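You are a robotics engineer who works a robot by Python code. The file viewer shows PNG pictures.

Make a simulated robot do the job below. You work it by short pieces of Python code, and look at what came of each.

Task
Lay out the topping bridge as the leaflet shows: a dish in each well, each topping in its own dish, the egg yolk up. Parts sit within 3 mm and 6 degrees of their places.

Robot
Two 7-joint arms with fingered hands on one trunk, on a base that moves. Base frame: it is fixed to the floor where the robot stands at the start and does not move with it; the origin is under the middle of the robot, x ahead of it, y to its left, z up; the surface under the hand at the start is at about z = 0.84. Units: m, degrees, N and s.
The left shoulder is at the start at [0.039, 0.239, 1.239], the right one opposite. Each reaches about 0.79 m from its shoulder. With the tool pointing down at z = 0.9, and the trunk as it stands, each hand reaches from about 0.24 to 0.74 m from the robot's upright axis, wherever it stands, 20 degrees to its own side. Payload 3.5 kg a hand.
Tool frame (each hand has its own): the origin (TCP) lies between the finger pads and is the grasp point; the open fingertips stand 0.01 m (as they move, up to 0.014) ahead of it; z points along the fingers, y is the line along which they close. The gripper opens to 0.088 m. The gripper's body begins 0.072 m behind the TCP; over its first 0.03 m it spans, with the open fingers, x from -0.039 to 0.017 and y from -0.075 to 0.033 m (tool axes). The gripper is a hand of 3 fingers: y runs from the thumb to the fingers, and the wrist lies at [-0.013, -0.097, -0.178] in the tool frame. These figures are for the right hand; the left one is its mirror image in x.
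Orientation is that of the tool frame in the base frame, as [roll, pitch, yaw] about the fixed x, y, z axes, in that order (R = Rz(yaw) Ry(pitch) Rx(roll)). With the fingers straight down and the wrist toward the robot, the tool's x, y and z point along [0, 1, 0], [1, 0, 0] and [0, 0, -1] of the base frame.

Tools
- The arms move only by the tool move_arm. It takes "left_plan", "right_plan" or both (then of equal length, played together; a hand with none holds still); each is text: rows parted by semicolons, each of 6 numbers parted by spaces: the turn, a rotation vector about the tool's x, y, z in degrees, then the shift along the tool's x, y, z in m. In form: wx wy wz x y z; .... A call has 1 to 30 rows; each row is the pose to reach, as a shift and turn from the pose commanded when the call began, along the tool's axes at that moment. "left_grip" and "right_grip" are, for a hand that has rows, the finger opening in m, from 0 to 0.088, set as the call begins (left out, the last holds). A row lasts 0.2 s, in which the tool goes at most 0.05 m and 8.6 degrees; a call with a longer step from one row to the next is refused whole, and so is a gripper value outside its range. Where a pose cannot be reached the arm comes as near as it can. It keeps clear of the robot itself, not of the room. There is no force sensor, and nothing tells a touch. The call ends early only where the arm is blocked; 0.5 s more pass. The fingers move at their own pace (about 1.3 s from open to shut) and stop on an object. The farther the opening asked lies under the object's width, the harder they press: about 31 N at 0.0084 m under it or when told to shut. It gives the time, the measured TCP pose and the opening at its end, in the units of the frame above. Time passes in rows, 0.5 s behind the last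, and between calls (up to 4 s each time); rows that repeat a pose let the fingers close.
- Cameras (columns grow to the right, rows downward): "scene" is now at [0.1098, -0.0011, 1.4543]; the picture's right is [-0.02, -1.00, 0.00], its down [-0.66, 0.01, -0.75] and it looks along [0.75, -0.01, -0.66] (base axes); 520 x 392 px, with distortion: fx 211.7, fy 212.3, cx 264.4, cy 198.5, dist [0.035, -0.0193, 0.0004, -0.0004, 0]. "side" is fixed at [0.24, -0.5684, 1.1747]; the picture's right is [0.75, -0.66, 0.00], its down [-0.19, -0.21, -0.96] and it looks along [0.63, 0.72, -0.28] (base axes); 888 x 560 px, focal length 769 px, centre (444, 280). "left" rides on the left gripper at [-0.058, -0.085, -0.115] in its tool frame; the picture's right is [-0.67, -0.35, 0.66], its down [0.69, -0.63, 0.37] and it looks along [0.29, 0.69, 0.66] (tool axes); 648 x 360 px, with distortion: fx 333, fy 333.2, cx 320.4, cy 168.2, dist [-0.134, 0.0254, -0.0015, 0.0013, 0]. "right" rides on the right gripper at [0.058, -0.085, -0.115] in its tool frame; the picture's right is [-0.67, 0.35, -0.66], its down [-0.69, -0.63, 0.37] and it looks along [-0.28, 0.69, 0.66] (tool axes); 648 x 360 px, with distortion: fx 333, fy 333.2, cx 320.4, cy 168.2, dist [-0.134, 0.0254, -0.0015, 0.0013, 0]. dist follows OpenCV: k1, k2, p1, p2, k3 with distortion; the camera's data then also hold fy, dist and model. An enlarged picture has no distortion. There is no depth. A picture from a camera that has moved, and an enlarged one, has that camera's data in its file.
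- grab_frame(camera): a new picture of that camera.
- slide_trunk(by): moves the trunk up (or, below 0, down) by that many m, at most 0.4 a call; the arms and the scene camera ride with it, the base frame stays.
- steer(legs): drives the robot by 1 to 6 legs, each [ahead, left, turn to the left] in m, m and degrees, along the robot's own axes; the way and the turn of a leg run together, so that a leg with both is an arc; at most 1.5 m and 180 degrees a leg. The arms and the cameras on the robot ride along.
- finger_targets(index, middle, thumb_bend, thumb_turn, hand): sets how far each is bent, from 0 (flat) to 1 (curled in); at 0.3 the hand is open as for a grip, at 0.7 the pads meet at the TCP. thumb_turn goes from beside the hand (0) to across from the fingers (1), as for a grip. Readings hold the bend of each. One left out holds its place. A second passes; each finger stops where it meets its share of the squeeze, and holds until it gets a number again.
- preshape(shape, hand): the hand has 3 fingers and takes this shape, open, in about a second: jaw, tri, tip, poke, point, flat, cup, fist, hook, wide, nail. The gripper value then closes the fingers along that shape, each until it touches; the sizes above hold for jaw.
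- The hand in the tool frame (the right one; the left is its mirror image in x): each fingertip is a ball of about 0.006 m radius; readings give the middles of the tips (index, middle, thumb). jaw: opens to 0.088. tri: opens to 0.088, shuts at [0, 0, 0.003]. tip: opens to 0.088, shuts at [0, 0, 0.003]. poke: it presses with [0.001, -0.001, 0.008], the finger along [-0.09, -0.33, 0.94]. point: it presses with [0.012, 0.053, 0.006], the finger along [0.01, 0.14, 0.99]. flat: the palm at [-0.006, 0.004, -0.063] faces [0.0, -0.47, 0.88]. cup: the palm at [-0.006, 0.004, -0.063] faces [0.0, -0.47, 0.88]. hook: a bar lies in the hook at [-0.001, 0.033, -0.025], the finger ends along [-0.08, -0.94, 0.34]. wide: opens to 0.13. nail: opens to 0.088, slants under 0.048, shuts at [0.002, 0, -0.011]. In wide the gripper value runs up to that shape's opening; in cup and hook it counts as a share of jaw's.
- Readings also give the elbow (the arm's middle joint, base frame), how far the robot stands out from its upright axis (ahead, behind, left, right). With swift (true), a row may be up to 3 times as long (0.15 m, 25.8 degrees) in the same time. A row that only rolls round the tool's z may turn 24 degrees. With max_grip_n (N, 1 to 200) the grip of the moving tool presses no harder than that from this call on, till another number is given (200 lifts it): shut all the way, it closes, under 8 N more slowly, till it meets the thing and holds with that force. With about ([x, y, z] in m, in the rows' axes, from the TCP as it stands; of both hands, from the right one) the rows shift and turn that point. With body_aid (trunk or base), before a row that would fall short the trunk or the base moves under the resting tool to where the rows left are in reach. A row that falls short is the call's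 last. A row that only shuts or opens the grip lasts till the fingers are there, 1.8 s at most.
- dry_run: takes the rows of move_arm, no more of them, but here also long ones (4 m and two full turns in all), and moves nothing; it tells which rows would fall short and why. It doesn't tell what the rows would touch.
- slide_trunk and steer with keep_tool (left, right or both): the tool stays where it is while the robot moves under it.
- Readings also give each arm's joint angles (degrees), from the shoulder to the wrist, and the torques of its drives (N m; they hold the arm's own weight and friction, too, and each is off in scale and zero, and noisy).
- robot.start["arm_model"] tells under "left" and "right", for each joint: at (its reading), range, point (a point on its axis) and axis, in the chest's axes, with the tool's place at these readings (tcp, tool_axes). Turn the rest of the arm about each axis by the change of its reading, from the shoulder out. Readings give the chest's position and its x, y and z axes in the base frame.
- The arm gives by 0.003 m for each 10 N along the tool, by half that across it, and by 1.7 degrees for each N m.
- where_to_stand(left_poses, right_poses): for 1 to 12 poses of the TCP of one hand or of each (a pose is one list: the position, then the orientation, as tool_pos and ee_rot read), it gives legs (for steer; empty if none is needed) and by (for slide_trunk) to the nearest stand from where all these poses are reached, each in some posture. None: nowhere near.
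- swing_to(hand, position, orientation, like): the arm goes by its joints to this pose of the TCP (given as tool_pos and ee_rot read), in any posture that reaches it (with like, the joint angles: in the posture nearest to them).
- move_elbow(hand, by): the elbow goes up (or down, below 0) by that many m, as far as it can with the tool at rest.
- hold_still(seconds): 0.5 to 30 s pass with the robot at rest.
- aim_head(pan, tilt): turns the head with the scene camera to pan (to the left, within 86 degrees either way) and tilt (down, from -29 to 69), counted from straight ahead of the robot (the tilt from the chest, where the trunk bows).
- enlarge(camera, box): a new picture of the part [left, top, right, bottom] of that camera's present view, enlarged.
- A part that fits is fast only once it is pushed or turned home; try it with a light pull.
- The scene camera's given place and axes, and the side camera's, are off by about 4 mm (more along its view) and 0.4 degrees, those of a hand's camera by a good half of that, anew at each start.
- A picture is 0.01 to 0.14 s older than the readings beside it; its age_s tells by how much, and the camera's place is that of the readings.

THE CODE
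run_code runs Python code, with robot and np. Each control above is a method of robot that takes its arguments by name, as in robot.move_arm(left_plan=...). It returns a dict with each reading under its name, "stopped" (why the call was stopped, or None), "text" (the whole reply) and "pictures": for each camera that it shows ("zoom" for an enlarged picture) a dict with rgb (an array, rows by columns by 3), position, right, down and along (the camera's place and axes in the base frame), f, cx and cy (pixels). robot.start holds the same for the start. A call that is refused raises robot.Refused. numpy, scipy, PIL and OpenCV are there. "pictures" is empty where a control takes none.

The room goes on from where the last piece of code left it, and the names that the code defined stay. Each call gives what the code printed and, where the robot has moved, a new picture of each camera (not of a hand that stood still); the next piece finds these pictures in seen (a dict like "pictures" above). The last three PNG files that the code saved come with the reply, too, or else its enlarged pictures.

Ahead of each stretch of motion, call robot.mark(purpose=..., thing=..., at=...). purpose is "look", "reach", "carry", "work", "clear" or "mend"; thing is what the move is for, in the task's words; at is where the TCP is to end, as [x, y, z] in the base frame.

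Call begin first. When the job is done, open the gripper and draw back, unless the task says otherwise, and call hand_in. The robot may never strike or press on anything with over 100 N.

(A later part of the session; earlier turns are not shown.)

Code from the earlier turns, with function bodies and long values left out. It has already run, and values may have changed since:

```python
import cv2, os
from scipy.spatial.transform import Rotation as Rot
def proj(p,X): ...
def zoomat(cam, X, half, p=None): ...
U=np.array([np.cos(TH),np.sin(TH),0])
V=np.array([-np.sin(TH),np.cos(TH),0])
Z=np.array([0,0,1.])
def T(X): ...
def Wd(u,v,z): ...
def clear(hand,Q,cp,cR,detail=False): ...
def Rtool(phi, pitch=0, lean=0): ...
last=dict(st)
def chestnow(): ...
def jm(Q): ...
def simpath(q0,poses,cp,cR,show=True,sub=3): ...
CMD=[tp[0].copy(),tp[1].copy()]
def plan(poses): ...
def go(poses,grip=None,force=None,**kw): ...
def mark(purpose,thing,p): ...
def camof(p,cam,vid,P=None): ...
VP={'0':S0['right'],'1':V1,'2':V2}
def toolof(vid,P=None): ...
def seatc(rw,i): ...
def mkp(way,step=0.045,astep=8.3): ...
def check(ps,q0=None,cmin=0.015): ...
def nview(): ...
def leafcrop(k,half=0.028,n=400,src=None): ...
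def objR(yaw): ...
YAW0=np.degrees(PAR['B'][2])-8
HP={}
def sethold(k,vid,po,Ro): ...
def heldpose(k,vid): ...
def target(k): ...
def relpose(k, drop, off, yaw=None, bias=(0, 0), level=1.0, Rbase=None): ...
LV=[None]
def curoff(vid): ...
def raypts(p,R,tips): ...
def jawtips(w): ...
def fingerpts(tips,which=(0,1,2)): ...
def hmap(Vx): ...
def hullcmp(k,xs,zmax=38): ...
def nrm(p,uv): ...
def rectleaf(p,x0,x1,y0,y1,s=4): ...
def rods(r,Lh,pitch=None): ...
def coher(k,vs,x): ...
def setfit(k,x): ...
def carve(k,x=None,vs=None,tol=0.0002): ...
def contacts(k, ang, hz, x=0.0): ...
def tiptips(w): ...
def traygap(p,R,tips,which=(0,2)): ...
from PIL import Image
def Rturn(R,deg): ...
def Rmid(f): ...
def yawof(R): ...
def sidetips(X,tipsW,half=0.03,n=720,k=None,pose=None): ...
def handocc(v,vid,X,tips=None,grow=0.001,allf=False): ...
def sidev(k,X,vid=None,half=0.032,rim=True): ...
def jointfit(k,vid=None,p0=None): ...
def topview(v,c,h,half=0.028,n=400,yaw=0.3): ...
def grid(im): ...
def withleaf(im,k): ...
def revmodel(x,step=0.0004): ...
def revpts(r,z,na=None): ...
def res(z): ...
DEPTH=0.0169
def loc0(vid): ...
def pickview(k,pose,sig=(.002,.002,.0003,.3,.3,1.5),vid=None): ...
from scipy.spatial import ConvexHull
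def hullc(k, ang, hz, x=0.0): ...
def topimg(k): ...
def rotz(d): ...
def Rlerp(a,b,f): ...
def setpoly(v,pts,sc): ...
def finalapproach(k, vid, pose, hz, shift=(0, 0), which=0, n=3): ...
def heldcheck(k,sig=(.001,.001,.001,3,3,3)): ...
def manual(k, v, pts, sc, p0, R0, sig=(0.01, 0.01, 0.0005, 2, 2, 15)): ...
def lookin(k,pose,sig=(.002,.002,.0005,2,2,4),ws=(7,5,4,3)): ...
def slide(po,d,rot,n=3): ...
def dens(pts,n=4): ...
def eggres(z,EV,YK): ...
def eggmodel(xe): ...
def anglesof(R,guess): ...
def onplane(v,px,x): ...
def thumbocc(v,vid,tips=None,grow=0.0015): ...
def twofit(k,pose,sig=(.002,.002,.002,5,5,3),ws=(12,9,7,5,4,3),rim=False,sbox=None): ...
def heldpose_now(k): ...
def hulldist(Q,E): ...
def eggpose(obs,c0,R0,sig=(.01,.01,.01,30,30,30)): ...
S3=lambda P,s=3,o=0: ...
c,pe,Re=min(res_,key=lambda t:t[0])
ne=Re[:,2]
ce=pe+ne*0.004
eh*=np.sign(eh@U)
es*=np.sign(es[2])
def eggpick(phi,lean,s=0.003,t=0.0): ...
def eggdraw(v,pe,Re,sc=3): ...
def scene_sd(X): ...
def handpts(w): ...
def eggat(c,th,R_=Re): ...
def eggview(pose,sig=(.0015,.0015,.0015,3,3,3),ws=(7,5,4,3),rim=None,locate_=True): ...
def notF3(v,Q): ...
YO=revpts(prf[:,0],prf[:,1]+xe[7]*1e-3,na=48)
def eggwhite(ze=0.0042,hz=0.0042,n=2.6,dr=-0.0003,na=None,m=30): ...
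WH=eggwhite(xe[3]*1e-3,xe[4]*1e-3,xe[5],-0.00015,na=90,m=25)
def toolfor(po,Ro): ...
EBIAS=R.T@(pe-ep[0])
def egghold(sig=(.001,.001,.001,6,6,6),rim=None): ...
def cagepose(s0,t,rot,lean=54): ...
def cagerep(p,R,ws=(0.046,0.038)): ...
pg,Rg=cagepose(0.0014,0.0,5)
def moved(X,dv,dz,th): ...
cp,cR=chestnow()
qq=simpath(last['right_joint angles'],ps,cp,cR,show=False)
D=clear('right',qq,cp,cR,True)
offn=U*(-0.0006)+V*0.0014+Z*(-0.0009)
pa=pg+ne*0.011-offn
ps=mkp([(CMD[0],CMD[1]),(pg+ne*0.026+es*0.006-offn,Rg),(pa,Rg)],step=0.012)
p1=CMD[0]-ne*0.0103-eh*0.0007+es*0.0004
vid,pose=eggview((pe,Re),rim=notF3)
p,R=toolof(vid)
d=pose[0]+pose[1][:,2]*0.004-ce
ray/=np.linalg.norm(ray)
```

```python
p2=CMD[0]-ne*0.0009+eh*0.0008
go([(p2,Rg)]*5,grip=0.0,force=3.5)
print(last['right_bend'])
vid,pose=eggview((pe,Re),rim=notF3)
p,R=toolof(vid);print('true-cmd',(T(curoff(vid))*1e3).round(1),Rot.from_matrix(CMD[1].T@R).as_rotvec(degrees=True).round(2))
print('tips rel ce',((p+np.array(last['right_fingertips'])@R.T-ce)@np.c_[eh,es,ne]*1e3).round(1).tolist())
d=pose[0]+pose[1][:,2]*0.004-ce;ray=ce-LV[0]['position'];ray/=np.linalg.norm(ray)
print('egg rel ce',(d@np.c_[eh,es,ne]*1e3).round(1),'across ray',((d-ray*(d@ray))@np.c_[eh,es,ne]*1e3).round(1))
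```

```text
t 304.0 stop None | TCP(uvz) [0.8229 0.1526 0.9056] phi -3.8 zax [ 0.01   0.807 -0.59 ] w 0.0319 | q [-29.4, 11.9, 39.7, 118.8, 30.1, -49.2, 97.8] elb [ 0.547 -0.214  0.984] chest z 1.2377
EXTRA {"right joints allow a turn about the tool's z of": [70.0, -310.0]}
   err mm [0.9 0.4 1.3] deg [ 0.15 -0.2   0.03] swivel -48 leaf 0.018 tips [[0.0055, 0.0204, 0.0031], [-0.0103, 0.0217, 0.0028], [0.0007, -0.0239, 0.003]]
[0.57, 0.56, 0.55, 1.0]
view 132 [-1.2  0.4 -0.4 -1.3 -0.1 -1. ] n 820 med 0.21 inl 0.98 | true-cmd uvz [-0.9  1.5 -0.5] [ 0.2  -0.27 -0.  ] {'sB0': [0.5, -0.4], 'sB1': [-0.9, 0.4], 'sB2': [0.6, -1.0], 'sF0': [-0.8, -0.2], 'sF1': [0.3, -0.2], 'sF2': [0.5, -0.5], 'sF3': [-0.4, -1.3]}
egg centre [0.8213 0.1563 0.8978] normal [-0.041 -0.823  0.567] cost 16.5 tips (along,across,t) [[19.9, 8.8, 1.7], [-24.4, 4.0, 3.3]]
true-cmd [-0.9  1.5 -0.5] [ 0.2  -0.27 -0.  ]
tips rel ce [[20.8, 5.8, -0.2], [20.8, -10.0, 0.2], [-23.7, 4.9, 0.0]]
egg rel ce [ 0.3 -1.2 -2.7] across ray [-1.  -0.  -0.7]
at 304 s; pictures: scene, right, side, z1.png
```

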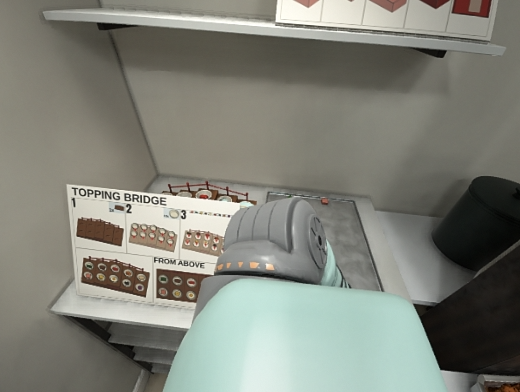

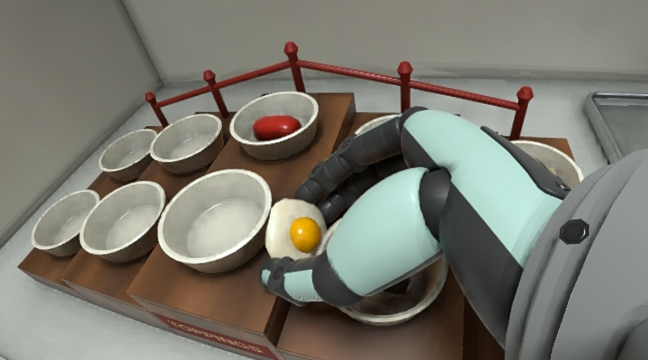

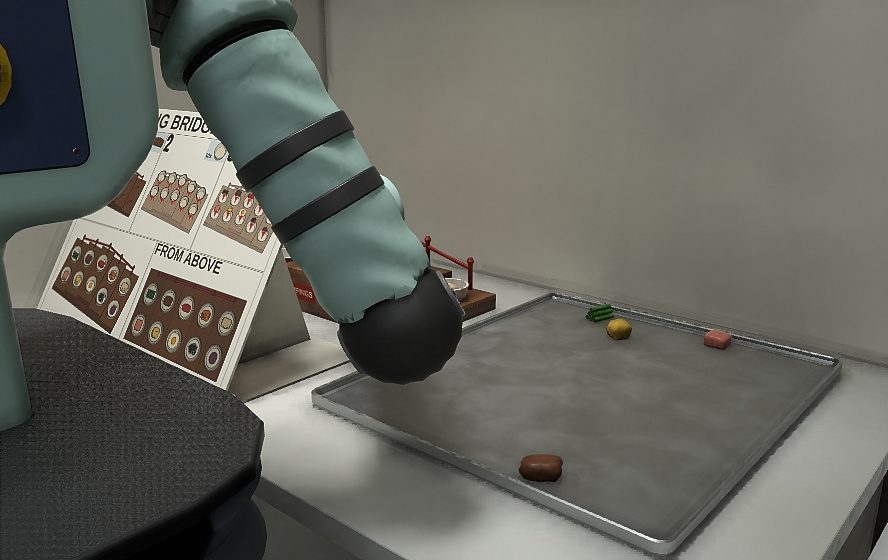

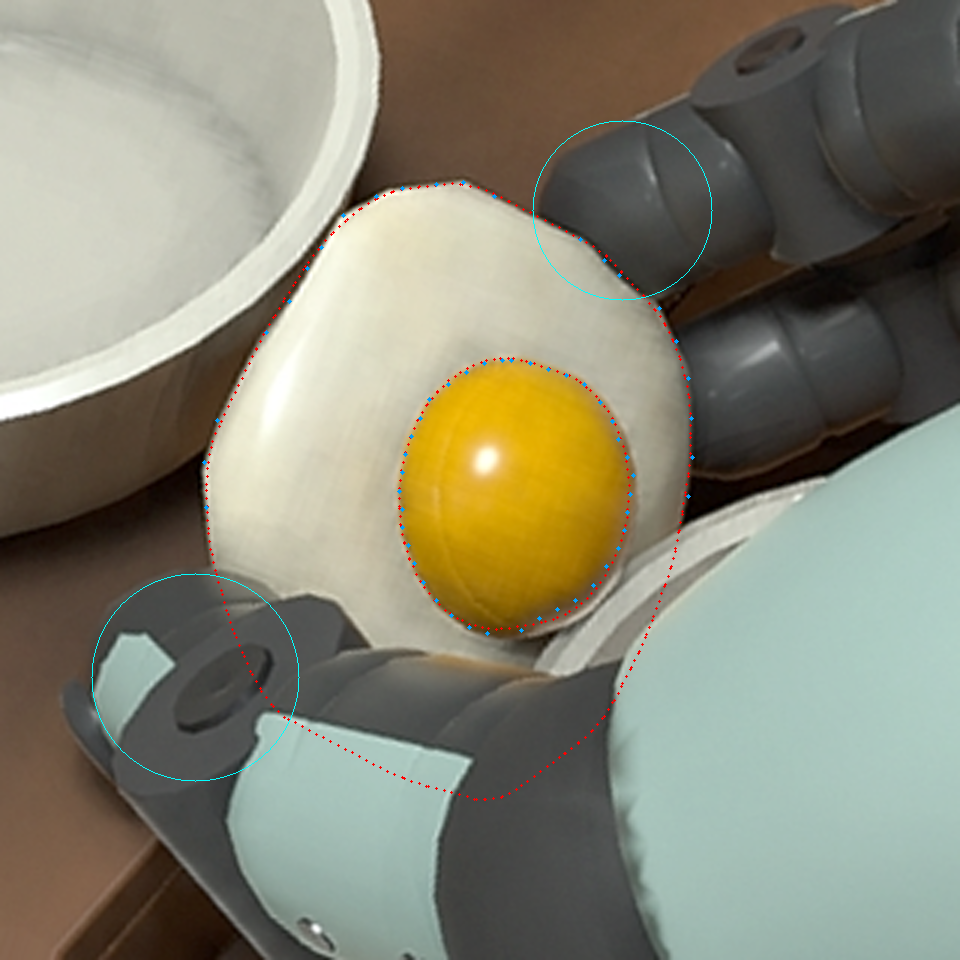

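```python
def movedpose(p,R,dv,dz,th):
    Rr=Rot.from_rotvec(eh*np.radians(th-54.3)).as_matrix();return ce+V*dv*1e-3+Z*dz*1e-3+Rr@(p-ce),Rr@R
EX=[(-0.6,1.3,60),(-0.7,4,63),(0.4,7.5,63),(1.9,11.5,63),(2.7,16,61),(2.7,22,58),(2.7,29,53)]
ex=[movedpose(CMD[0],CMD[1],*e) for e in EX]
cp,cR=chestnow()
qq=simpath(last['right_joint angles'],ex,cp,cR,show=False);D=clear('right',qq,cp,cR,True);print((D['leaf']*1e3).round(0),qq[-1].round(0),{k:round(float(v.min()),3) for k,v in D.items() if v.min()<0.05})
# hand against dishes (knuckles, thumb base)
print(robot.dry_run(right_plan=plan(ex))['text'][:200])
p,R=toolof('132');pe2=pe-eh*0.0016
sethold('egg','132',pe2,Re);print(HP['egg'][0]*1e3,Rot.from_matrix(HP['egg'][1]).as_euler('xyz',degrees=True))
```

```text
[17. 19. 19. 19. 19. 18.  8.] [-29.  14.  41. 123.  33. -57. 102.] {'leaf': 0.008, 'table': 0.049}
every row is in reach
right fingertips at the last pose, as now bent (base frame): [[0.812, 0.275, 0.935], [0.814, 0.266, 0.923], [0.769, 0.27, 0.935]]
in hand: base centre [-2.2 -1.4  7. ] a-axis angle -56.6 up [-0.011 -0.003 -1.   ]
[-2.19965007 -1.4360418   7.0107137 ] [-179.51858872   -0.423739    146.63938267]
at 304 s; pictures: scene, side
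```

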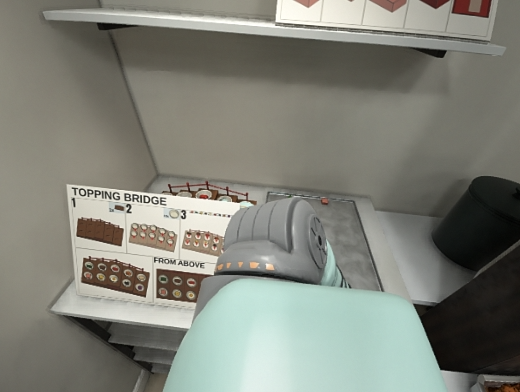

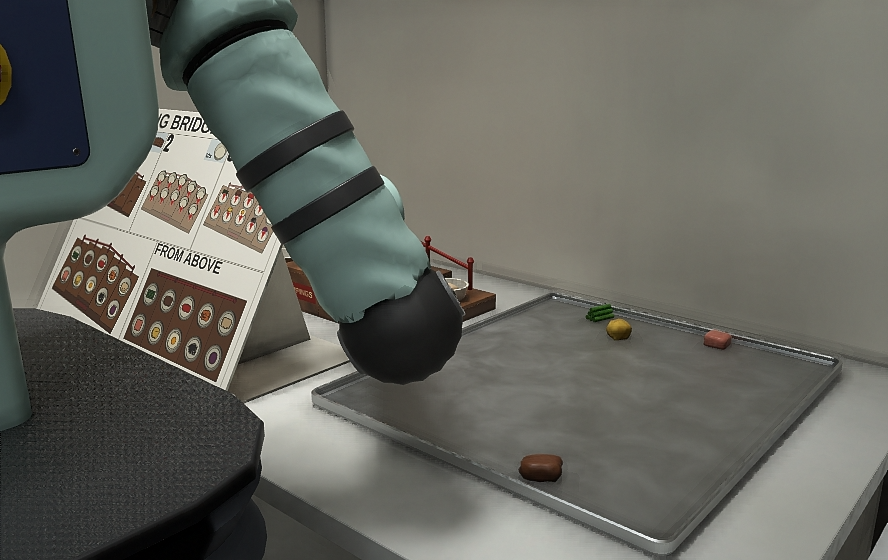

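```python
offn=U*(-0.0009)+V*0.0012+Z*(-0.0008)
prel,Rrel=relpose('egg',DEPTH+0.0095-0.004+0.005,offn)
print(T(prel),anglesof(Rrel,(58,0,0)))
ecen=HP['egg'][0]+HP['egg'][1][:,2]*0.004
def ecmd(c,phi,lean,pitch=0):
    R=Rtool(phi,pitch,lean);return c-R@ecen-offn,R
c6=ex[5][0]+offn+ex[5][1]@ecen;a6=anglesof(ex[5][1],(0,0,58));print(T(c6),a6)
cF=prel+offn+Rrel@ecen;aF=anglesof(Rrel,(58,0,0));print(T(cF))
def carry(kphi=1.0,n=11):
    ps=[]
    for f in np.linspace(0,1,n+1)[1:]:
        ph=a6[0]+(aF[0]-a6[0])*(1-(1-f)**kphi);le=a6[2]+(aF[2]-a6[2])*f**kphi;pi=a6[1]+(aF[1]-a6[1])*f
        g=np.clip((f-0.12)/0.75,0,1);g=g*g*(3-2*g);c=c6+(cF-c6)*g;c[2]=np.interp(f,[0,0.15,0.35,0.7,1],[c6[2],0.933,0.938,0.936,cF[2]])
        ps.append(ecmd(c,ph,le,pi))
    return ps
Fl=fingerpts(np.array(last['right_fingertips'])).reshape(-1,3);El=HP['egg'][0]+np.r_[WH,YO]@HP['egg'][1].T
for k_,n_ in((1.0,11),(1.3,12),(1.6,12)):
    ps=ex[:6]+carry(k_,n_)
    qq=simpath(last['right_joint angles'],ps,cp,cR,show=False);D=clear('right',qq,cp,cR,True);print(k_,(D['leaf']*1e3).round(0).astype(int).tolist(),qq[-1].round(0),'jm',jm(qq).min().round(0),{k:round(float(v.min()),3) for k,v in D.items() if v.min()<0.05})
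    print('  steps',[round(np.degrees(Rot.from_matrix(a[1].T@b[1]).magnitude()),1) for a,b in zip(ps[:-1],ps[1:])])
    print('  gap',[min(min(scene_sd(p_+offn+Fl@R_.T).values()),min(scene_sd(p_+offn+El@R_.T).values())) for p_,R_ in ps[5:]])
```

```text
[0.81652582 0.19647599 0.93376015] (np.float64(56.93482653855486), np.float64(-0.16907616777848145), np.float64(-0.6186450967184951))
[0.81947386 0.15726675 0.92192794] (np.float64(-3.5961336700374997), np.float64(-4.224793250770878), np.float64(57.60125302320115))
[0.81673783 0.1952139  0.92997786]
1.0 [17, 19, 19, 19, 19, 18, 21, 24, 27, 32, 37, 39, 38, 35, 32, 30, 29] [-36.  67.  24. 112.  63. -64.  60.] jm 23.0 {'leaf': 0.017, 'table': 0.049}
  steps [np.float64(3.0), np.float64(0.0), np.float64(0.0), np.float64(2.0), np.float64(3.0), np.float64(7.9), np.float64(7.9), np.float64(7.9), np.float64(7.8), np.float64(7.8), np.float64(7.8), np.float64(7.8), np.float64(7.7), np.float64(7.7), np.float64(7.7), np.float64(7.7)]
  gap [7.2, 11.4, 13.7, 11.8, 10.2, 8.3, 8.2, 8.8, 8.7, 7.6, 6.5, 5.6]
1.3 [17, 19, 19, 19, 19, 18, 28, 36, 43, 49, 54, 53, 50, 46, 42, 38, 33, 29] [-41.  74.  22. 112.  61. -56.  66.] jm 21.0 {'leaf': 0.017, 'table': 0.049}
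  steps [np.float64(3.0), np.float64(0.0), np.float64(0.0), np.float64(2.0), np.float64(3.0), np.float64(7.0), np.float64(7.3), np.float64(7.5), np.float64(7.5), np.float64(7.6), np.float64(7.5), np.float64(7.5), np.float64(7.5), np.float64(7.4), np.float64(7.2), np.float64(7.0), np.float64(6.7)]
  gap [7.2, 10.8, 12.5, 10.5, 9.2, 7.8, 7.6, 8.2, 8.6, 8.0, 7.0, 6.3, 5.6]
1.6 [17, 19, 19, 19, 19, 18, 33, 46, 57, 63, 65, 64, 61, 56, 50, 43, 36, 29] [-46.  81.  21. 111.  58. -49.  72.] jm 14.0 {'leaf': 0.017, 'table': 0.049}
  steps [np.float64(3.0), np.float64(0.0), np.float64(0.0), np.float64(2.0), np.float64(3.0), np.float64(8.0), np.float64(7.9), np.float64(7.8), np.float64(7.7), np.float64(7.6), np.float64(7.6), np.float64(7.5), np.float64(7.5), np.float64(7.5), np.float64(7.5), np.float64(7.6), np.float64(7.7)]
  gap [7.2, 10.7, 11.3, 9.2, 8.1, 7.3, 7.7, 8.3, 8.4, 7.7, 6.7, 6.1, 5.6]
at 304 s; pictures: none, as the robot has not moved
```

```python
mark('mend','egg',ex[5][0])
go(ex[:6])
print(last['right_bend'])
if last['right_width']>0.027:
    vid=nview();loc0(vid);p,R=toolof(vid);po,Ro=heldpose('egg',vid)
    ray=po-VP[vid]['position'];ray/=np.linalg.norm(ray)
    vid,pose=eggview((po,Ro),sig=(.0015,.0015,.0015,5,5,5),ws=(10,7,5,4,3))
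    p,R=toolof(vid);d=pose[0]+pose[1][:,2]*0.004-(po+Ro[:,2]*0.004)
    print('d tool',(R.T@d*1e3).round(1),'across ray',(R.T@(d-ray*(d@ray))*1e3).round(1),'rot in tool',(R.T@Rot.from_matrix(pose[1]@Ro.T).as_rotvec(degrees=True)).round(1))
```

```text
t 305.7 stop None | TCP(uvz) [0.8212 0.1559 0.9278] phi -3.5 zax [ 0.01   0.847 -0.532] w 0.0318 | q [-31.8, 14.5, 38.8, 120.7, 29.7, -46.6, 103.2] elb [ 0.556 -0.232  0.994] chest z 1.238
EXTRA {"right joints allow a turn about the tool's z of": [70.0, -310.0]}
   err mm [-0.8  1.3  1.7] deg [0.23 0.17 0.18] swivel -45 leaf 0.018 tips [[0.0055, 0.0204, 0.0031], [-0.0092, 0.0218, 0.0036], [0.0012, -0.0236, 0.002]]
[0.57, 0.56, 0.55, 1.0]
view 133 [-1.1  0.2 -0.8 -1.8 -0.9 -1.2] n 862 med 0.25 inl 0.97 | true-cmd uvz [-0.9  2.3 -0.3] [0.27 0.13 0.16] {'sB0': [0.5, -0.4], 'sB1': [-0.9, 0.4], 'sB2': [0.6, -1.0], 'sF0': [-0.8, -0.2], 'sF1': [0.3, -0.2], 'sF2': [0.4, -0.5], 'sF3': [-0.3, -1.3]}
view 134 [-1.1  0.2 -0.8 -1.8 -1.  -1.4] n 863 med 0.24 inl 0.97 | true-cmd uvz [-0.9  2.3 -0.3] [0.28 0.13 0.16] {'sB0': [0.5, -0.4], 'sB1': [-1.0, 0.4], 'sB2': [0.6, -1.0], 'sF0': [-0.8, -0.2], 'sF1': [0.3, -0.2], 'sF2': [0.5, -0.4], 'sF3': [-0.2, -1.3]}
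egg centre [0.8201 0.159  0.9212] normal [-0.02  -0.86   0.509] cost 8.2 tips (along,across,t) [[21.2, 8.5, 0.7], [-22.8, 4.2, 2.3]]
d tool [-0.7  0.7  1.2] across ray [-0.1 -0.1  0. ] rot in tool [-0.3  1.   3.1]
at 306 s; pictures: scene, right, side, z1.png
```

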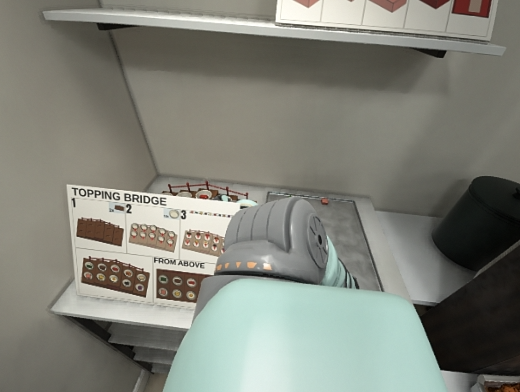

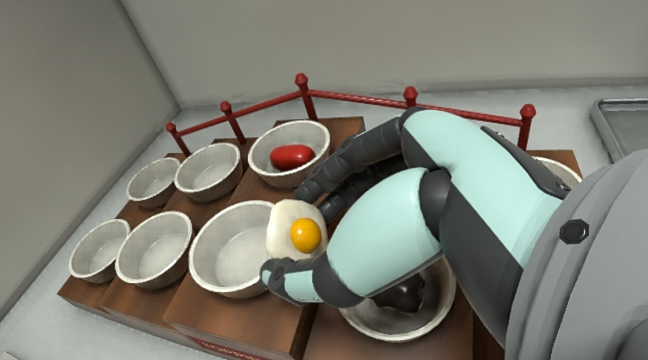

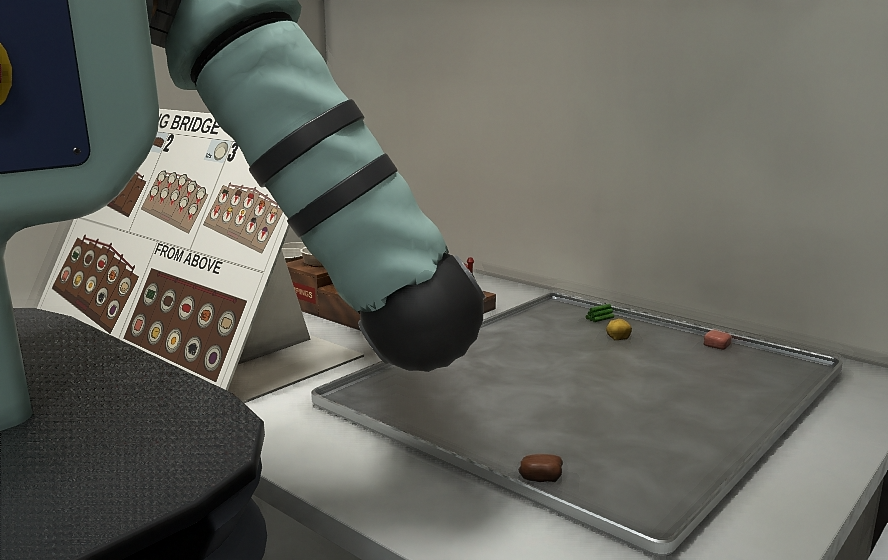

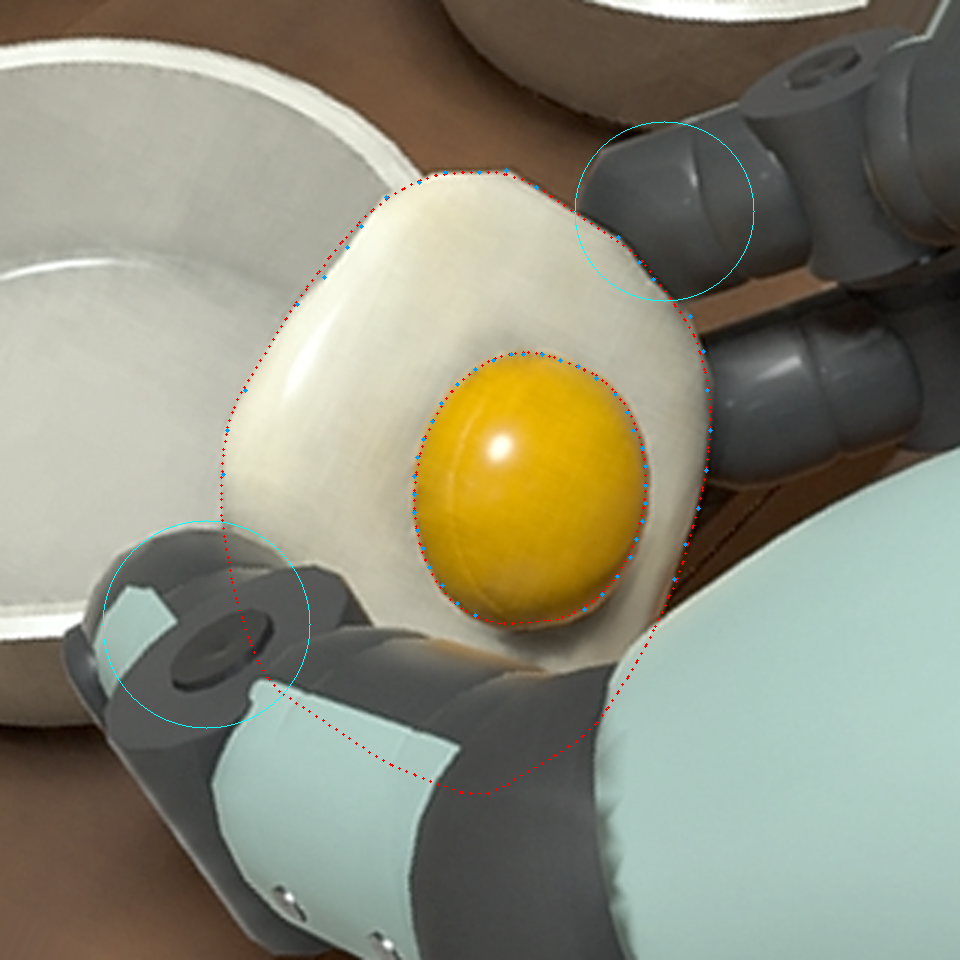

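```python
HP['egg']=(HP['egg'][0],Rot.from_euler('z',3.0,degrees=True).as_matrix()@HP['egg'][1])
prel,Rrel=relpose('egg',DEPTH+0.0095-0.004+0.004,offn)
cF=prel+offn+Rrel@ecen;aF=anglesof(Rrel,(58,0,0));print(T(cF),aF)
ps=carry(1.2,12)
if check(ps,cmin=0.012):
    mark('carry','egg',prel);go(ps)
    if last['right_width']>0.027:
        vid=nview();loc0(vid);p,R=toolof(vid);po,Ro=heldpose('egg',vid)
        ray=po-VP[vid]['position'];ray/=np.linalg.norm(ray)
        vid,pose=eggview((po,Ro),sig=(.0015,.0015,.0015,5,5,5),ws=(10,7,5,4,3))
        p,R=toolof(vid);d=pose[0]+pose[1][:,2]*0.004-(po+Ro[:,2]*0.004)
        print('d tool',(R.T@d*1e3).round(1),'across ray',(R.T@(d-ray*(d@ray))*1e3).round(1),'rot in tool',(R.T@Rot.from_matrix(pose[1]@Ro.T).as_rotvec(degrees=True)).round(1))
        print('egg rel target',(T(po-target('egg'))*1e3).round(1),'yaw',yawof(Ro),yawof(pose[1]),'tips above rim',((p+np.array(last['right_fingertips'])@R.T)[:,2]-seatc('F',2)[2])*1e3)
```

```text
[0.81673428 0.19526539 0.92897786] (np.float64(59.93466980141386), np.float64(-0.20122119021889506), np.float64(-0.6089489014015745))
12 rows; pred q [-44.  79.  22. 111.  61. -49.  64.] sw 12 jm 18 {'leaf': 0.026} every row is in reach
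t 309.0 stop None | TCP(uvz) [0.8181 0.1978 0.9337] phi 59.7 zax [ 0.006 -0.007 -1.   ] w 0.0315 | q [-47.0, 79.9, 23.1, 111.1, 60.6, -47.5, 65.4] elb [ 0.766 -0.158  1.226] chest z 1.2361
EXTRA {"right joints allow a turn about the tool's z of": [80.0, -10.0]}
   err mm [1.7 1.3 0.9] deg [0.   0.11 0.24] swivel 14 leaf 0.032 tips [[0.0055, 0.0204, 0.0031], [-0.0092, 0.0218, 0.0036], [0.0012, -0.0236, 0.002]]
view 135 [-1.1  0.5 -0.1 -2.4  0.1 -0.5] n 685 med 0.22 inl 0.97 | true-cmd uvz [-0.   1.5 -1.4] [ 0.01 -0.06  0.18] {'sB0': [0.6, -0.3], 'sB1': [-1.0, 0.7], 'sB2': [0.5, -0.8], 'sB3': [0.0, 0.4], 'sF0': [-0.7, -0.2], 'sF1': [0.3, 0.0], 'sF2': [0.4, -0.3], 'sF3': [-0.4, -1.1]}
view 136 [-1.3  0.4 -0.1 -2.7  0.5 -0.4] n 688 med 0.23 inl 0.98 | true-cmd uvz [-0.1  1.6 -1.4] [ 0.01 -0.08  0.2 ] {'sB0': [0.6, -0.2], 'sB1': [-1.0, 0.8], 'sB2': [0.5, -0.8], 'sB3': [-0.1, 0.4], 'sF0': [-0.7, -0.1], 'sF1': [0.3, 0.1], 'sF2': [0.3, -0.2], 'sF3': [-0.6, -1.0]}
egg centre [0.8205 0.1969 0.9247] normal [ 0.007 -0.065  0.998] cost 13.8 tips (along,across,t) [[19.3, 9.8, 2.0], [-24.5, 5.6, 5.8]]
d tool [-1.8  2.7  3.7] across ray [ 0.1  0.2 -0.1] rot in tool [-3.   2.3 -0.4]
egg rel target [ 1.   0.1 25.8] yaw 0.11467945796072022 0.5118173664319007 tips above rim [12.67776968 12.34909654 13.98855272]
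at 309 s; pictures: scene, right, side, z1.png
```

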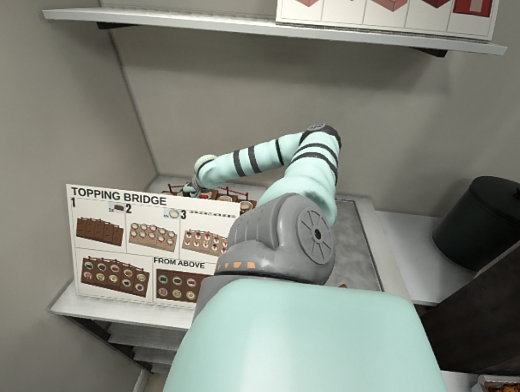

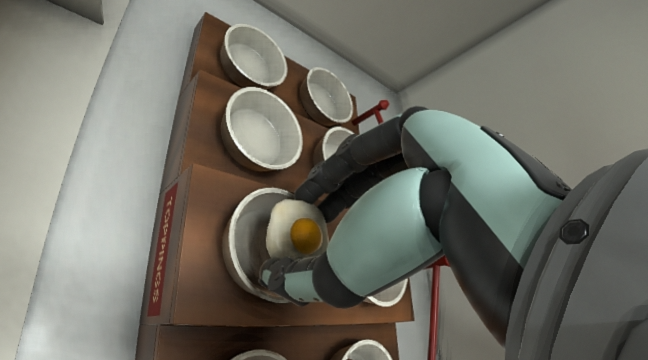

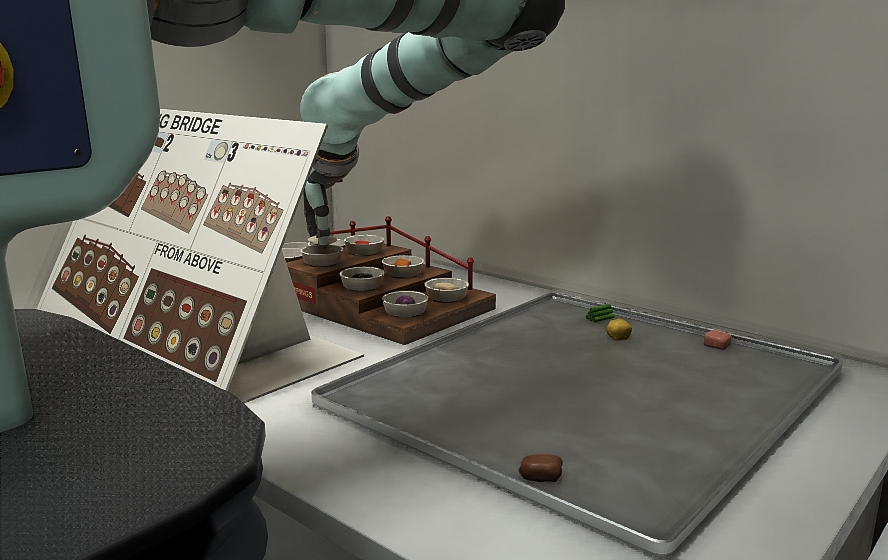

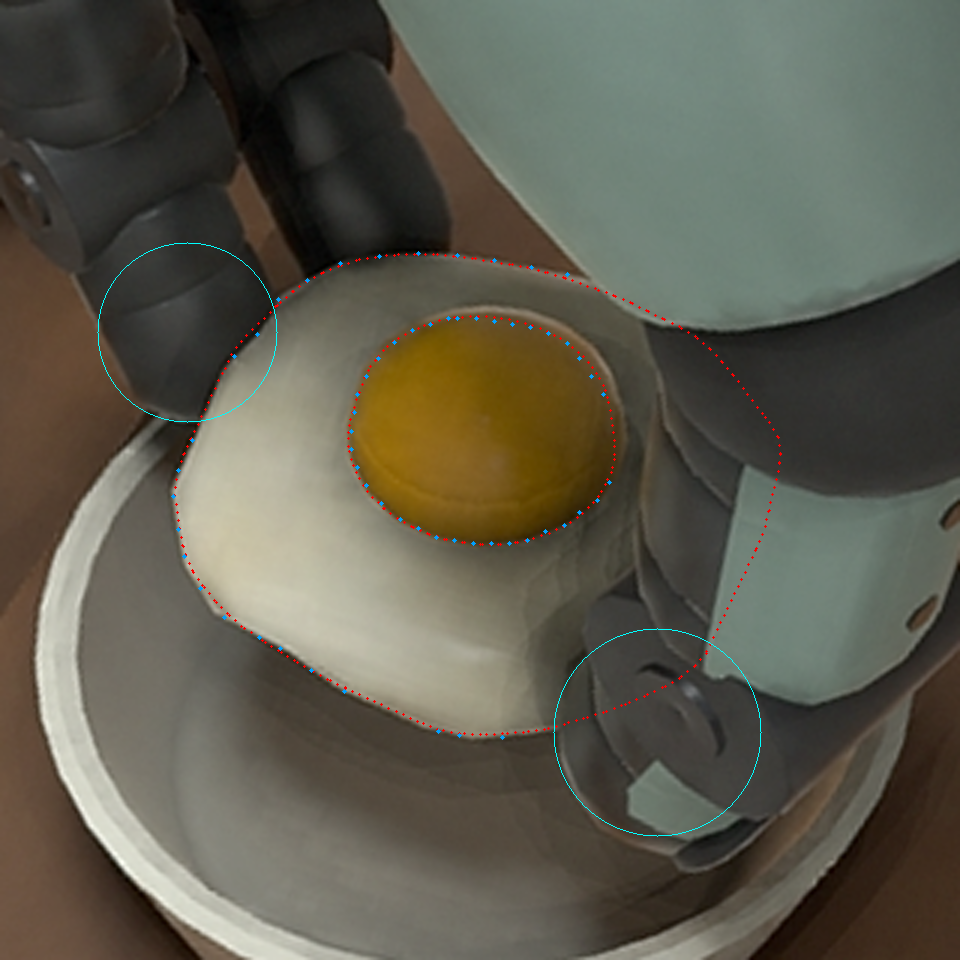

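```python
p3=CMD[0]-U*0.0009-V*0.0001-Z*0.0036
go([(p3,CMD[1])]*2)
vid=nview();loc0(vid);p,R=toolof(vid);po,Ro=heldpose('egg',vid)
tw=p+np.array(last['right_fingertips'])@R.T
print('egg rel target',(T(po-target('egg'))*1e3).round(1),'yaw',yawof(Ro),'tips above rim',((tw[:,2]-seatc('F',2)[2])*1e3).round(1),scene_sd(p+Fl@R.T))
Image.fromarray(sidetips(seatc('F',2),tw,half=0.04)).save('z2.png')
```

```text
t 309.6 stop None | TCP(uvz) [0.816  0.1968 0.9297] phi 59.7 zax [ 0.006 -0.007 -1.   ] w 0.0315 | q [-46.5, 79.6, 22.4, 111.2, 59.9, -47.5, 65.7] elb [ 0.765 -0.154  1.222] chest z 1.2361
EXTRA {"right joints allow a turn about the tool's z of": [80.0, -10.0]}
   err mm [0.5 0.5 0.5] deg [0.   0.11 0.24] swivel 14 leaf 0.032 tips [[0.0055, 0.0204, 0.0031], [-0.0092, 0.0218, 0.0036], [0.0012, -0.0236, 0.002]]
view 137 [-0.5  0.2  0.  -2.4  1.1 -0.3] n 660 med 0.24 inl 0.98 | true-cmd uvz [-0.3  1.1 -0.9] [ 0.   -0.1   0.22] {'sB0': [0.6, -0.2], 'sB1': [-1.0, 0.8], 'sB2': [0.4, -0.7], 'sB3': [-0.1, 0.5], 'sF0': [-0.7, -0.0], 'sF1': [0.2, 0.1], 'sF2': [0.2, -0.2], 'sF3': [-0.7, -0.9]}
egg rel target [-0.2 -0.3 22.7] yaw 0.0702540823437115 tips above rim [ 9.5  9.2 10.8] {'F2': 1.2, 'F3': 34.7, 'step': 20.1}
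at 310 s; pictures: scene, right, side, z2.png
```

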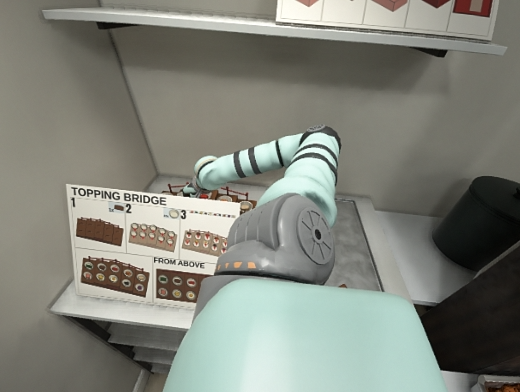

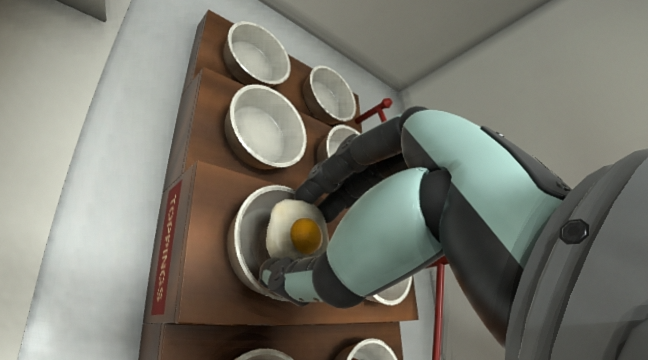

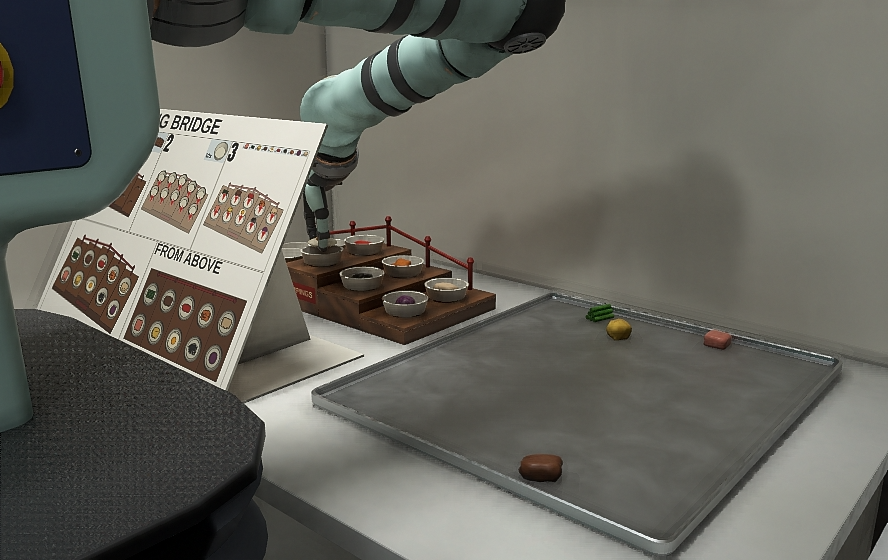

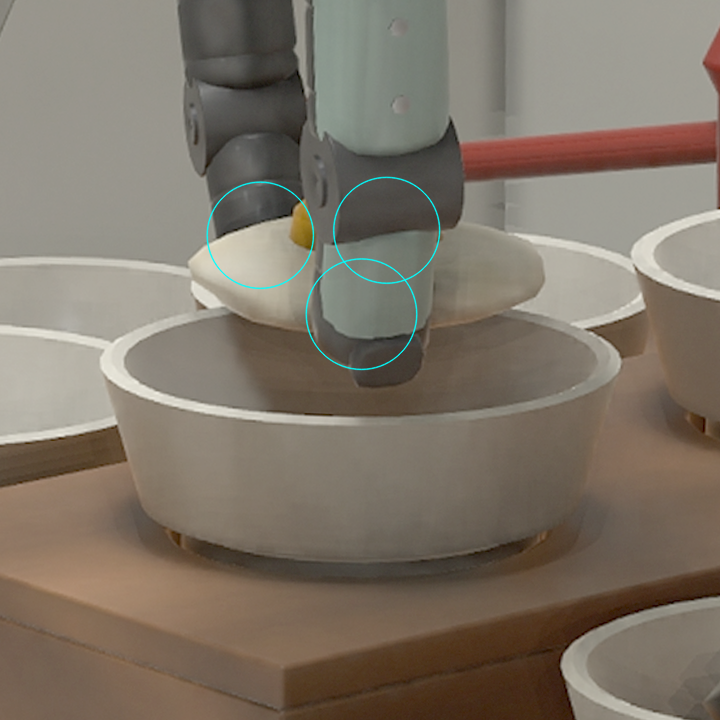

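```python
mark('clear','egg',CMD[0])
go([(CMD[0],CMD[1])],grip=0.052)
vid,pose=eggview((target('egg'),objR(YAW0)),sig=(.002,.002,.0003,1,1,8),ws=(12,8,5,4,3))
print('egg rel target',(T(pose[0]-target('egg'))*1e3).round(1),'yaw',yawof(pose[1]))
p,R=toolof(vid);tw=p+np.array(last['right_fingertips'])@R.T
Image.fromarray(sidetips(seatc('F',2),tw,half=0.04)).save('z2.png')
```

```text
t 310.9 stop None | TCP(uvz) [0.8159 0.1969 0.9298] phi 59.6 zax [ 0.006 -0.007 -1.   ] w 0.0515 | q [-46.5, 79.6, 22.4, 111.2, 59.9, -47.5, 65.7] elb [ 0.765 -0.154  1.222] chest z 1.2361
EXTRA {"right joints allow a turn about the tool's z of": [80.0, -10.0]}
   err mm [0.4 0.5 0.6] deg [0.   0.11 0.34] swivel 14 leaf 0.032 tips [[0.0043, 0.0316, 0.0038], [-0.0099, 0.0325, 0.0037], [0.0001, -0.0314, 0.0029]]
view 138 [-0.5  0.2  0.  -2.4  1.2 -0.3] n 684 med 0.24 inl 0.99 | true-cmd uvz [-0.4  1.2 -0.9] [-0.01 -0.08  0.24] {'sB0': [0.6, -0.1], 'sB1': [-1.0, 0.9], 'sB2': [0.4, -0.7], 'sB3': [-0.2, 0.5], 'sF0': [-0.8, -0.0], 'sF1': [0.2, 0.2], 'sF2': [0.1, -0.2], 'sF3': [-0.8, -0.9]}
egg centre [0.8145 0.1949 0.9013] normal [ 0.04  -0.026  0.999] cost 41.3 tips (along,across,t) [[34.2, 6.2, 22.7], [-28.7, 2.0, 24.2]]
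egg rel target [-2.2 -0.4 -1.2] yaw 17.536301954884458
at 311 s; pictures: scene, right, side, z1.png, z2.png
```

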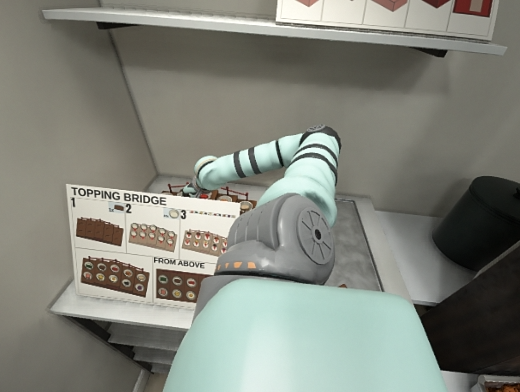

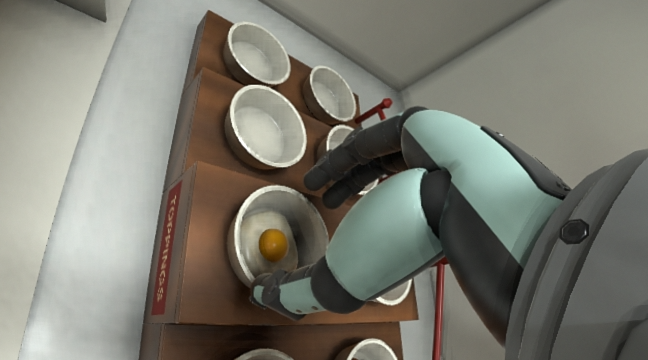

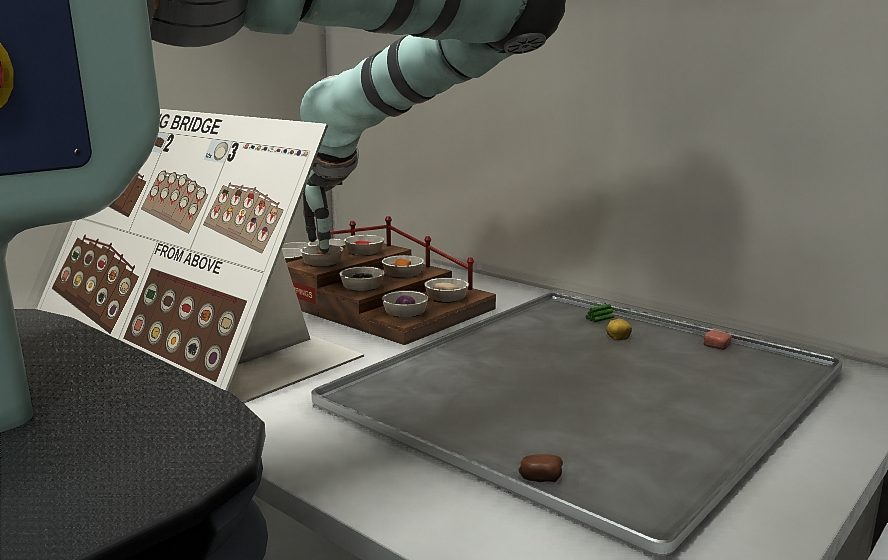

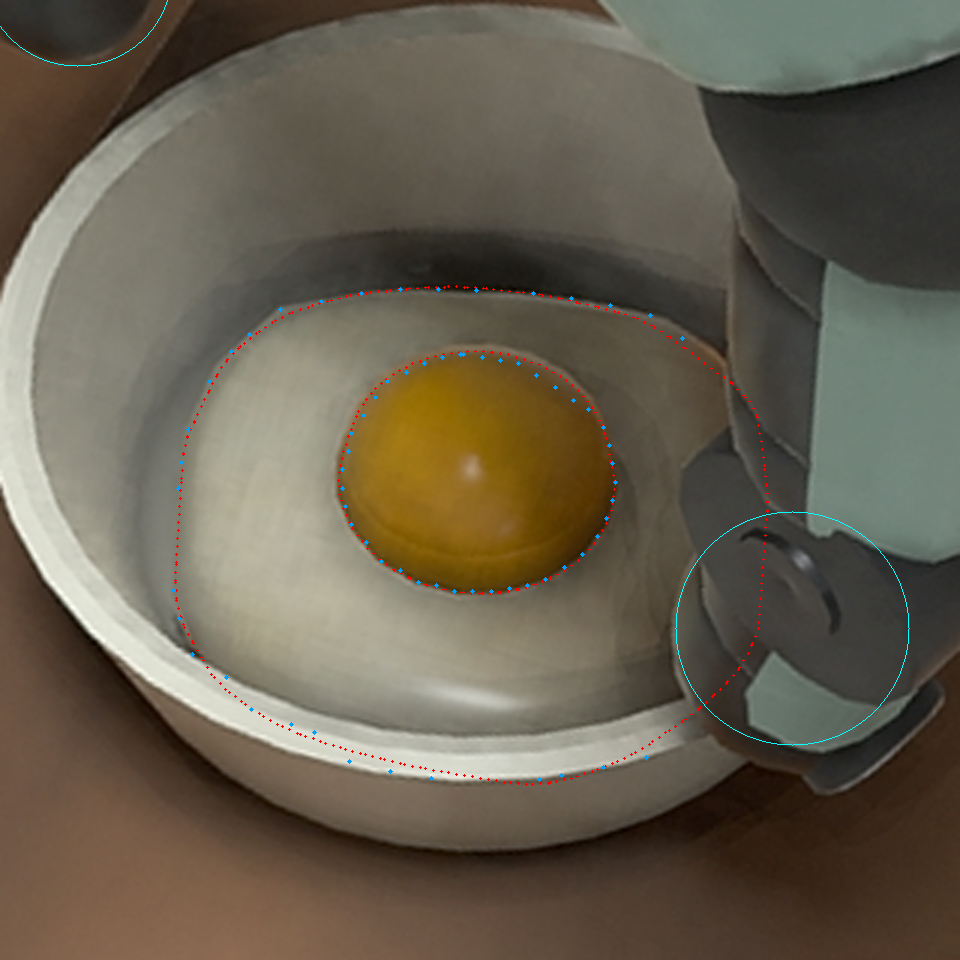

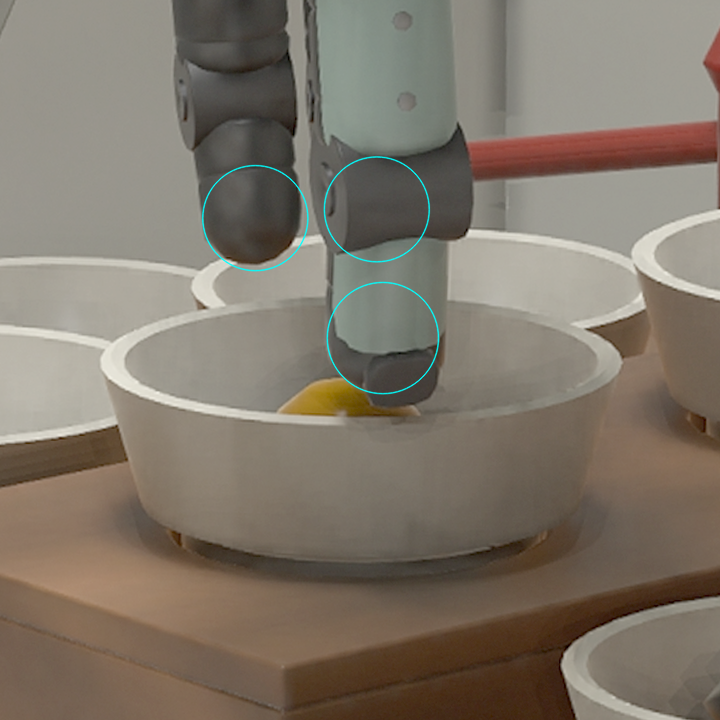

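```python
print(WH.shape,YO.shape,WH.min(0),WH.max(0),YO.min(0),YO.max(0))
```

```text
(2250, 3) (288, 3) [-0.01824237 -0.01817572  0.        ] [0.01824108 0.01874225 0.0080574 ] [-0.00845    -0.00845     0.00795976] [0.00845    0.00845    0.01510976]
at 311 s; pictures: none, as the robot has not moved
```

```python
def eggtop(vid,z,half=0.028,n=720,c=None,cam=None):
    c=target('egg') if c is None else c
    cam=camof(zoomat('right',c+Z*0.006,0.04,VP[vid]),'right',vid) if cam is None else cam
    gg=(np.arange(n)-(n-1)/2)/n*2*half;A=objR(YAW0)
    P=c+Z*z-gg[:,None,None]*A[:,0]-gg[None,:,None]*A[:,1]
    uv=proj(cam,P.reshape(-1,3)).reshape(n,n,2).astype(np.float32)
    return cv2.remap(cam['rgb'],uv[...,0],uv[...,1],cv2.INTER_CUBIC),cam
def drawmodel(im,off=(0,0),yaw=0,half=0.028,col=(255,0,0)):
    n=im.shape[0];im=im.copy();Q=(WH@Rot.from_euler('z',yaw,degrees=True).as_matrix().T)[:,:2]+off;Q=Q[ConvexHull(Q).vertices]
    for q in Q: cv2.circle(im,(int(round((n-1)/2-q[1]/2/half*n)),int(round((n-1)/2-q[0]/2/half*n))),1,col,-1)
    cv2.circle(im,(int(round((n-1)/2-off[1]/2/half*n)),int(round((n-1)/2-off[0]/2/half*n))),int(0.00845/2/half*n),col,1);return im
lf=leafcrop('egg',n=720).astype(np.uint8)
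top,camE=eggtop('138',0.0042)
top=np.clip(255*(top/255.)**0.7*1.15,0,255).astype(np.uint8)
Image.fromarray(np.r_[np.c_[lf.transpose(2,0,1),drawmodel(lf).transpose(2,0,1)].transpose(1,2,0),np.c_[top.transpose(2,0,1),drawmodel(top,(-0.0025,-0.0004),17).transpose(2,0,1)].transpose(1,2,0)]).save('z1.png')
```

```text
at 311 s; pictures: z1.png
```

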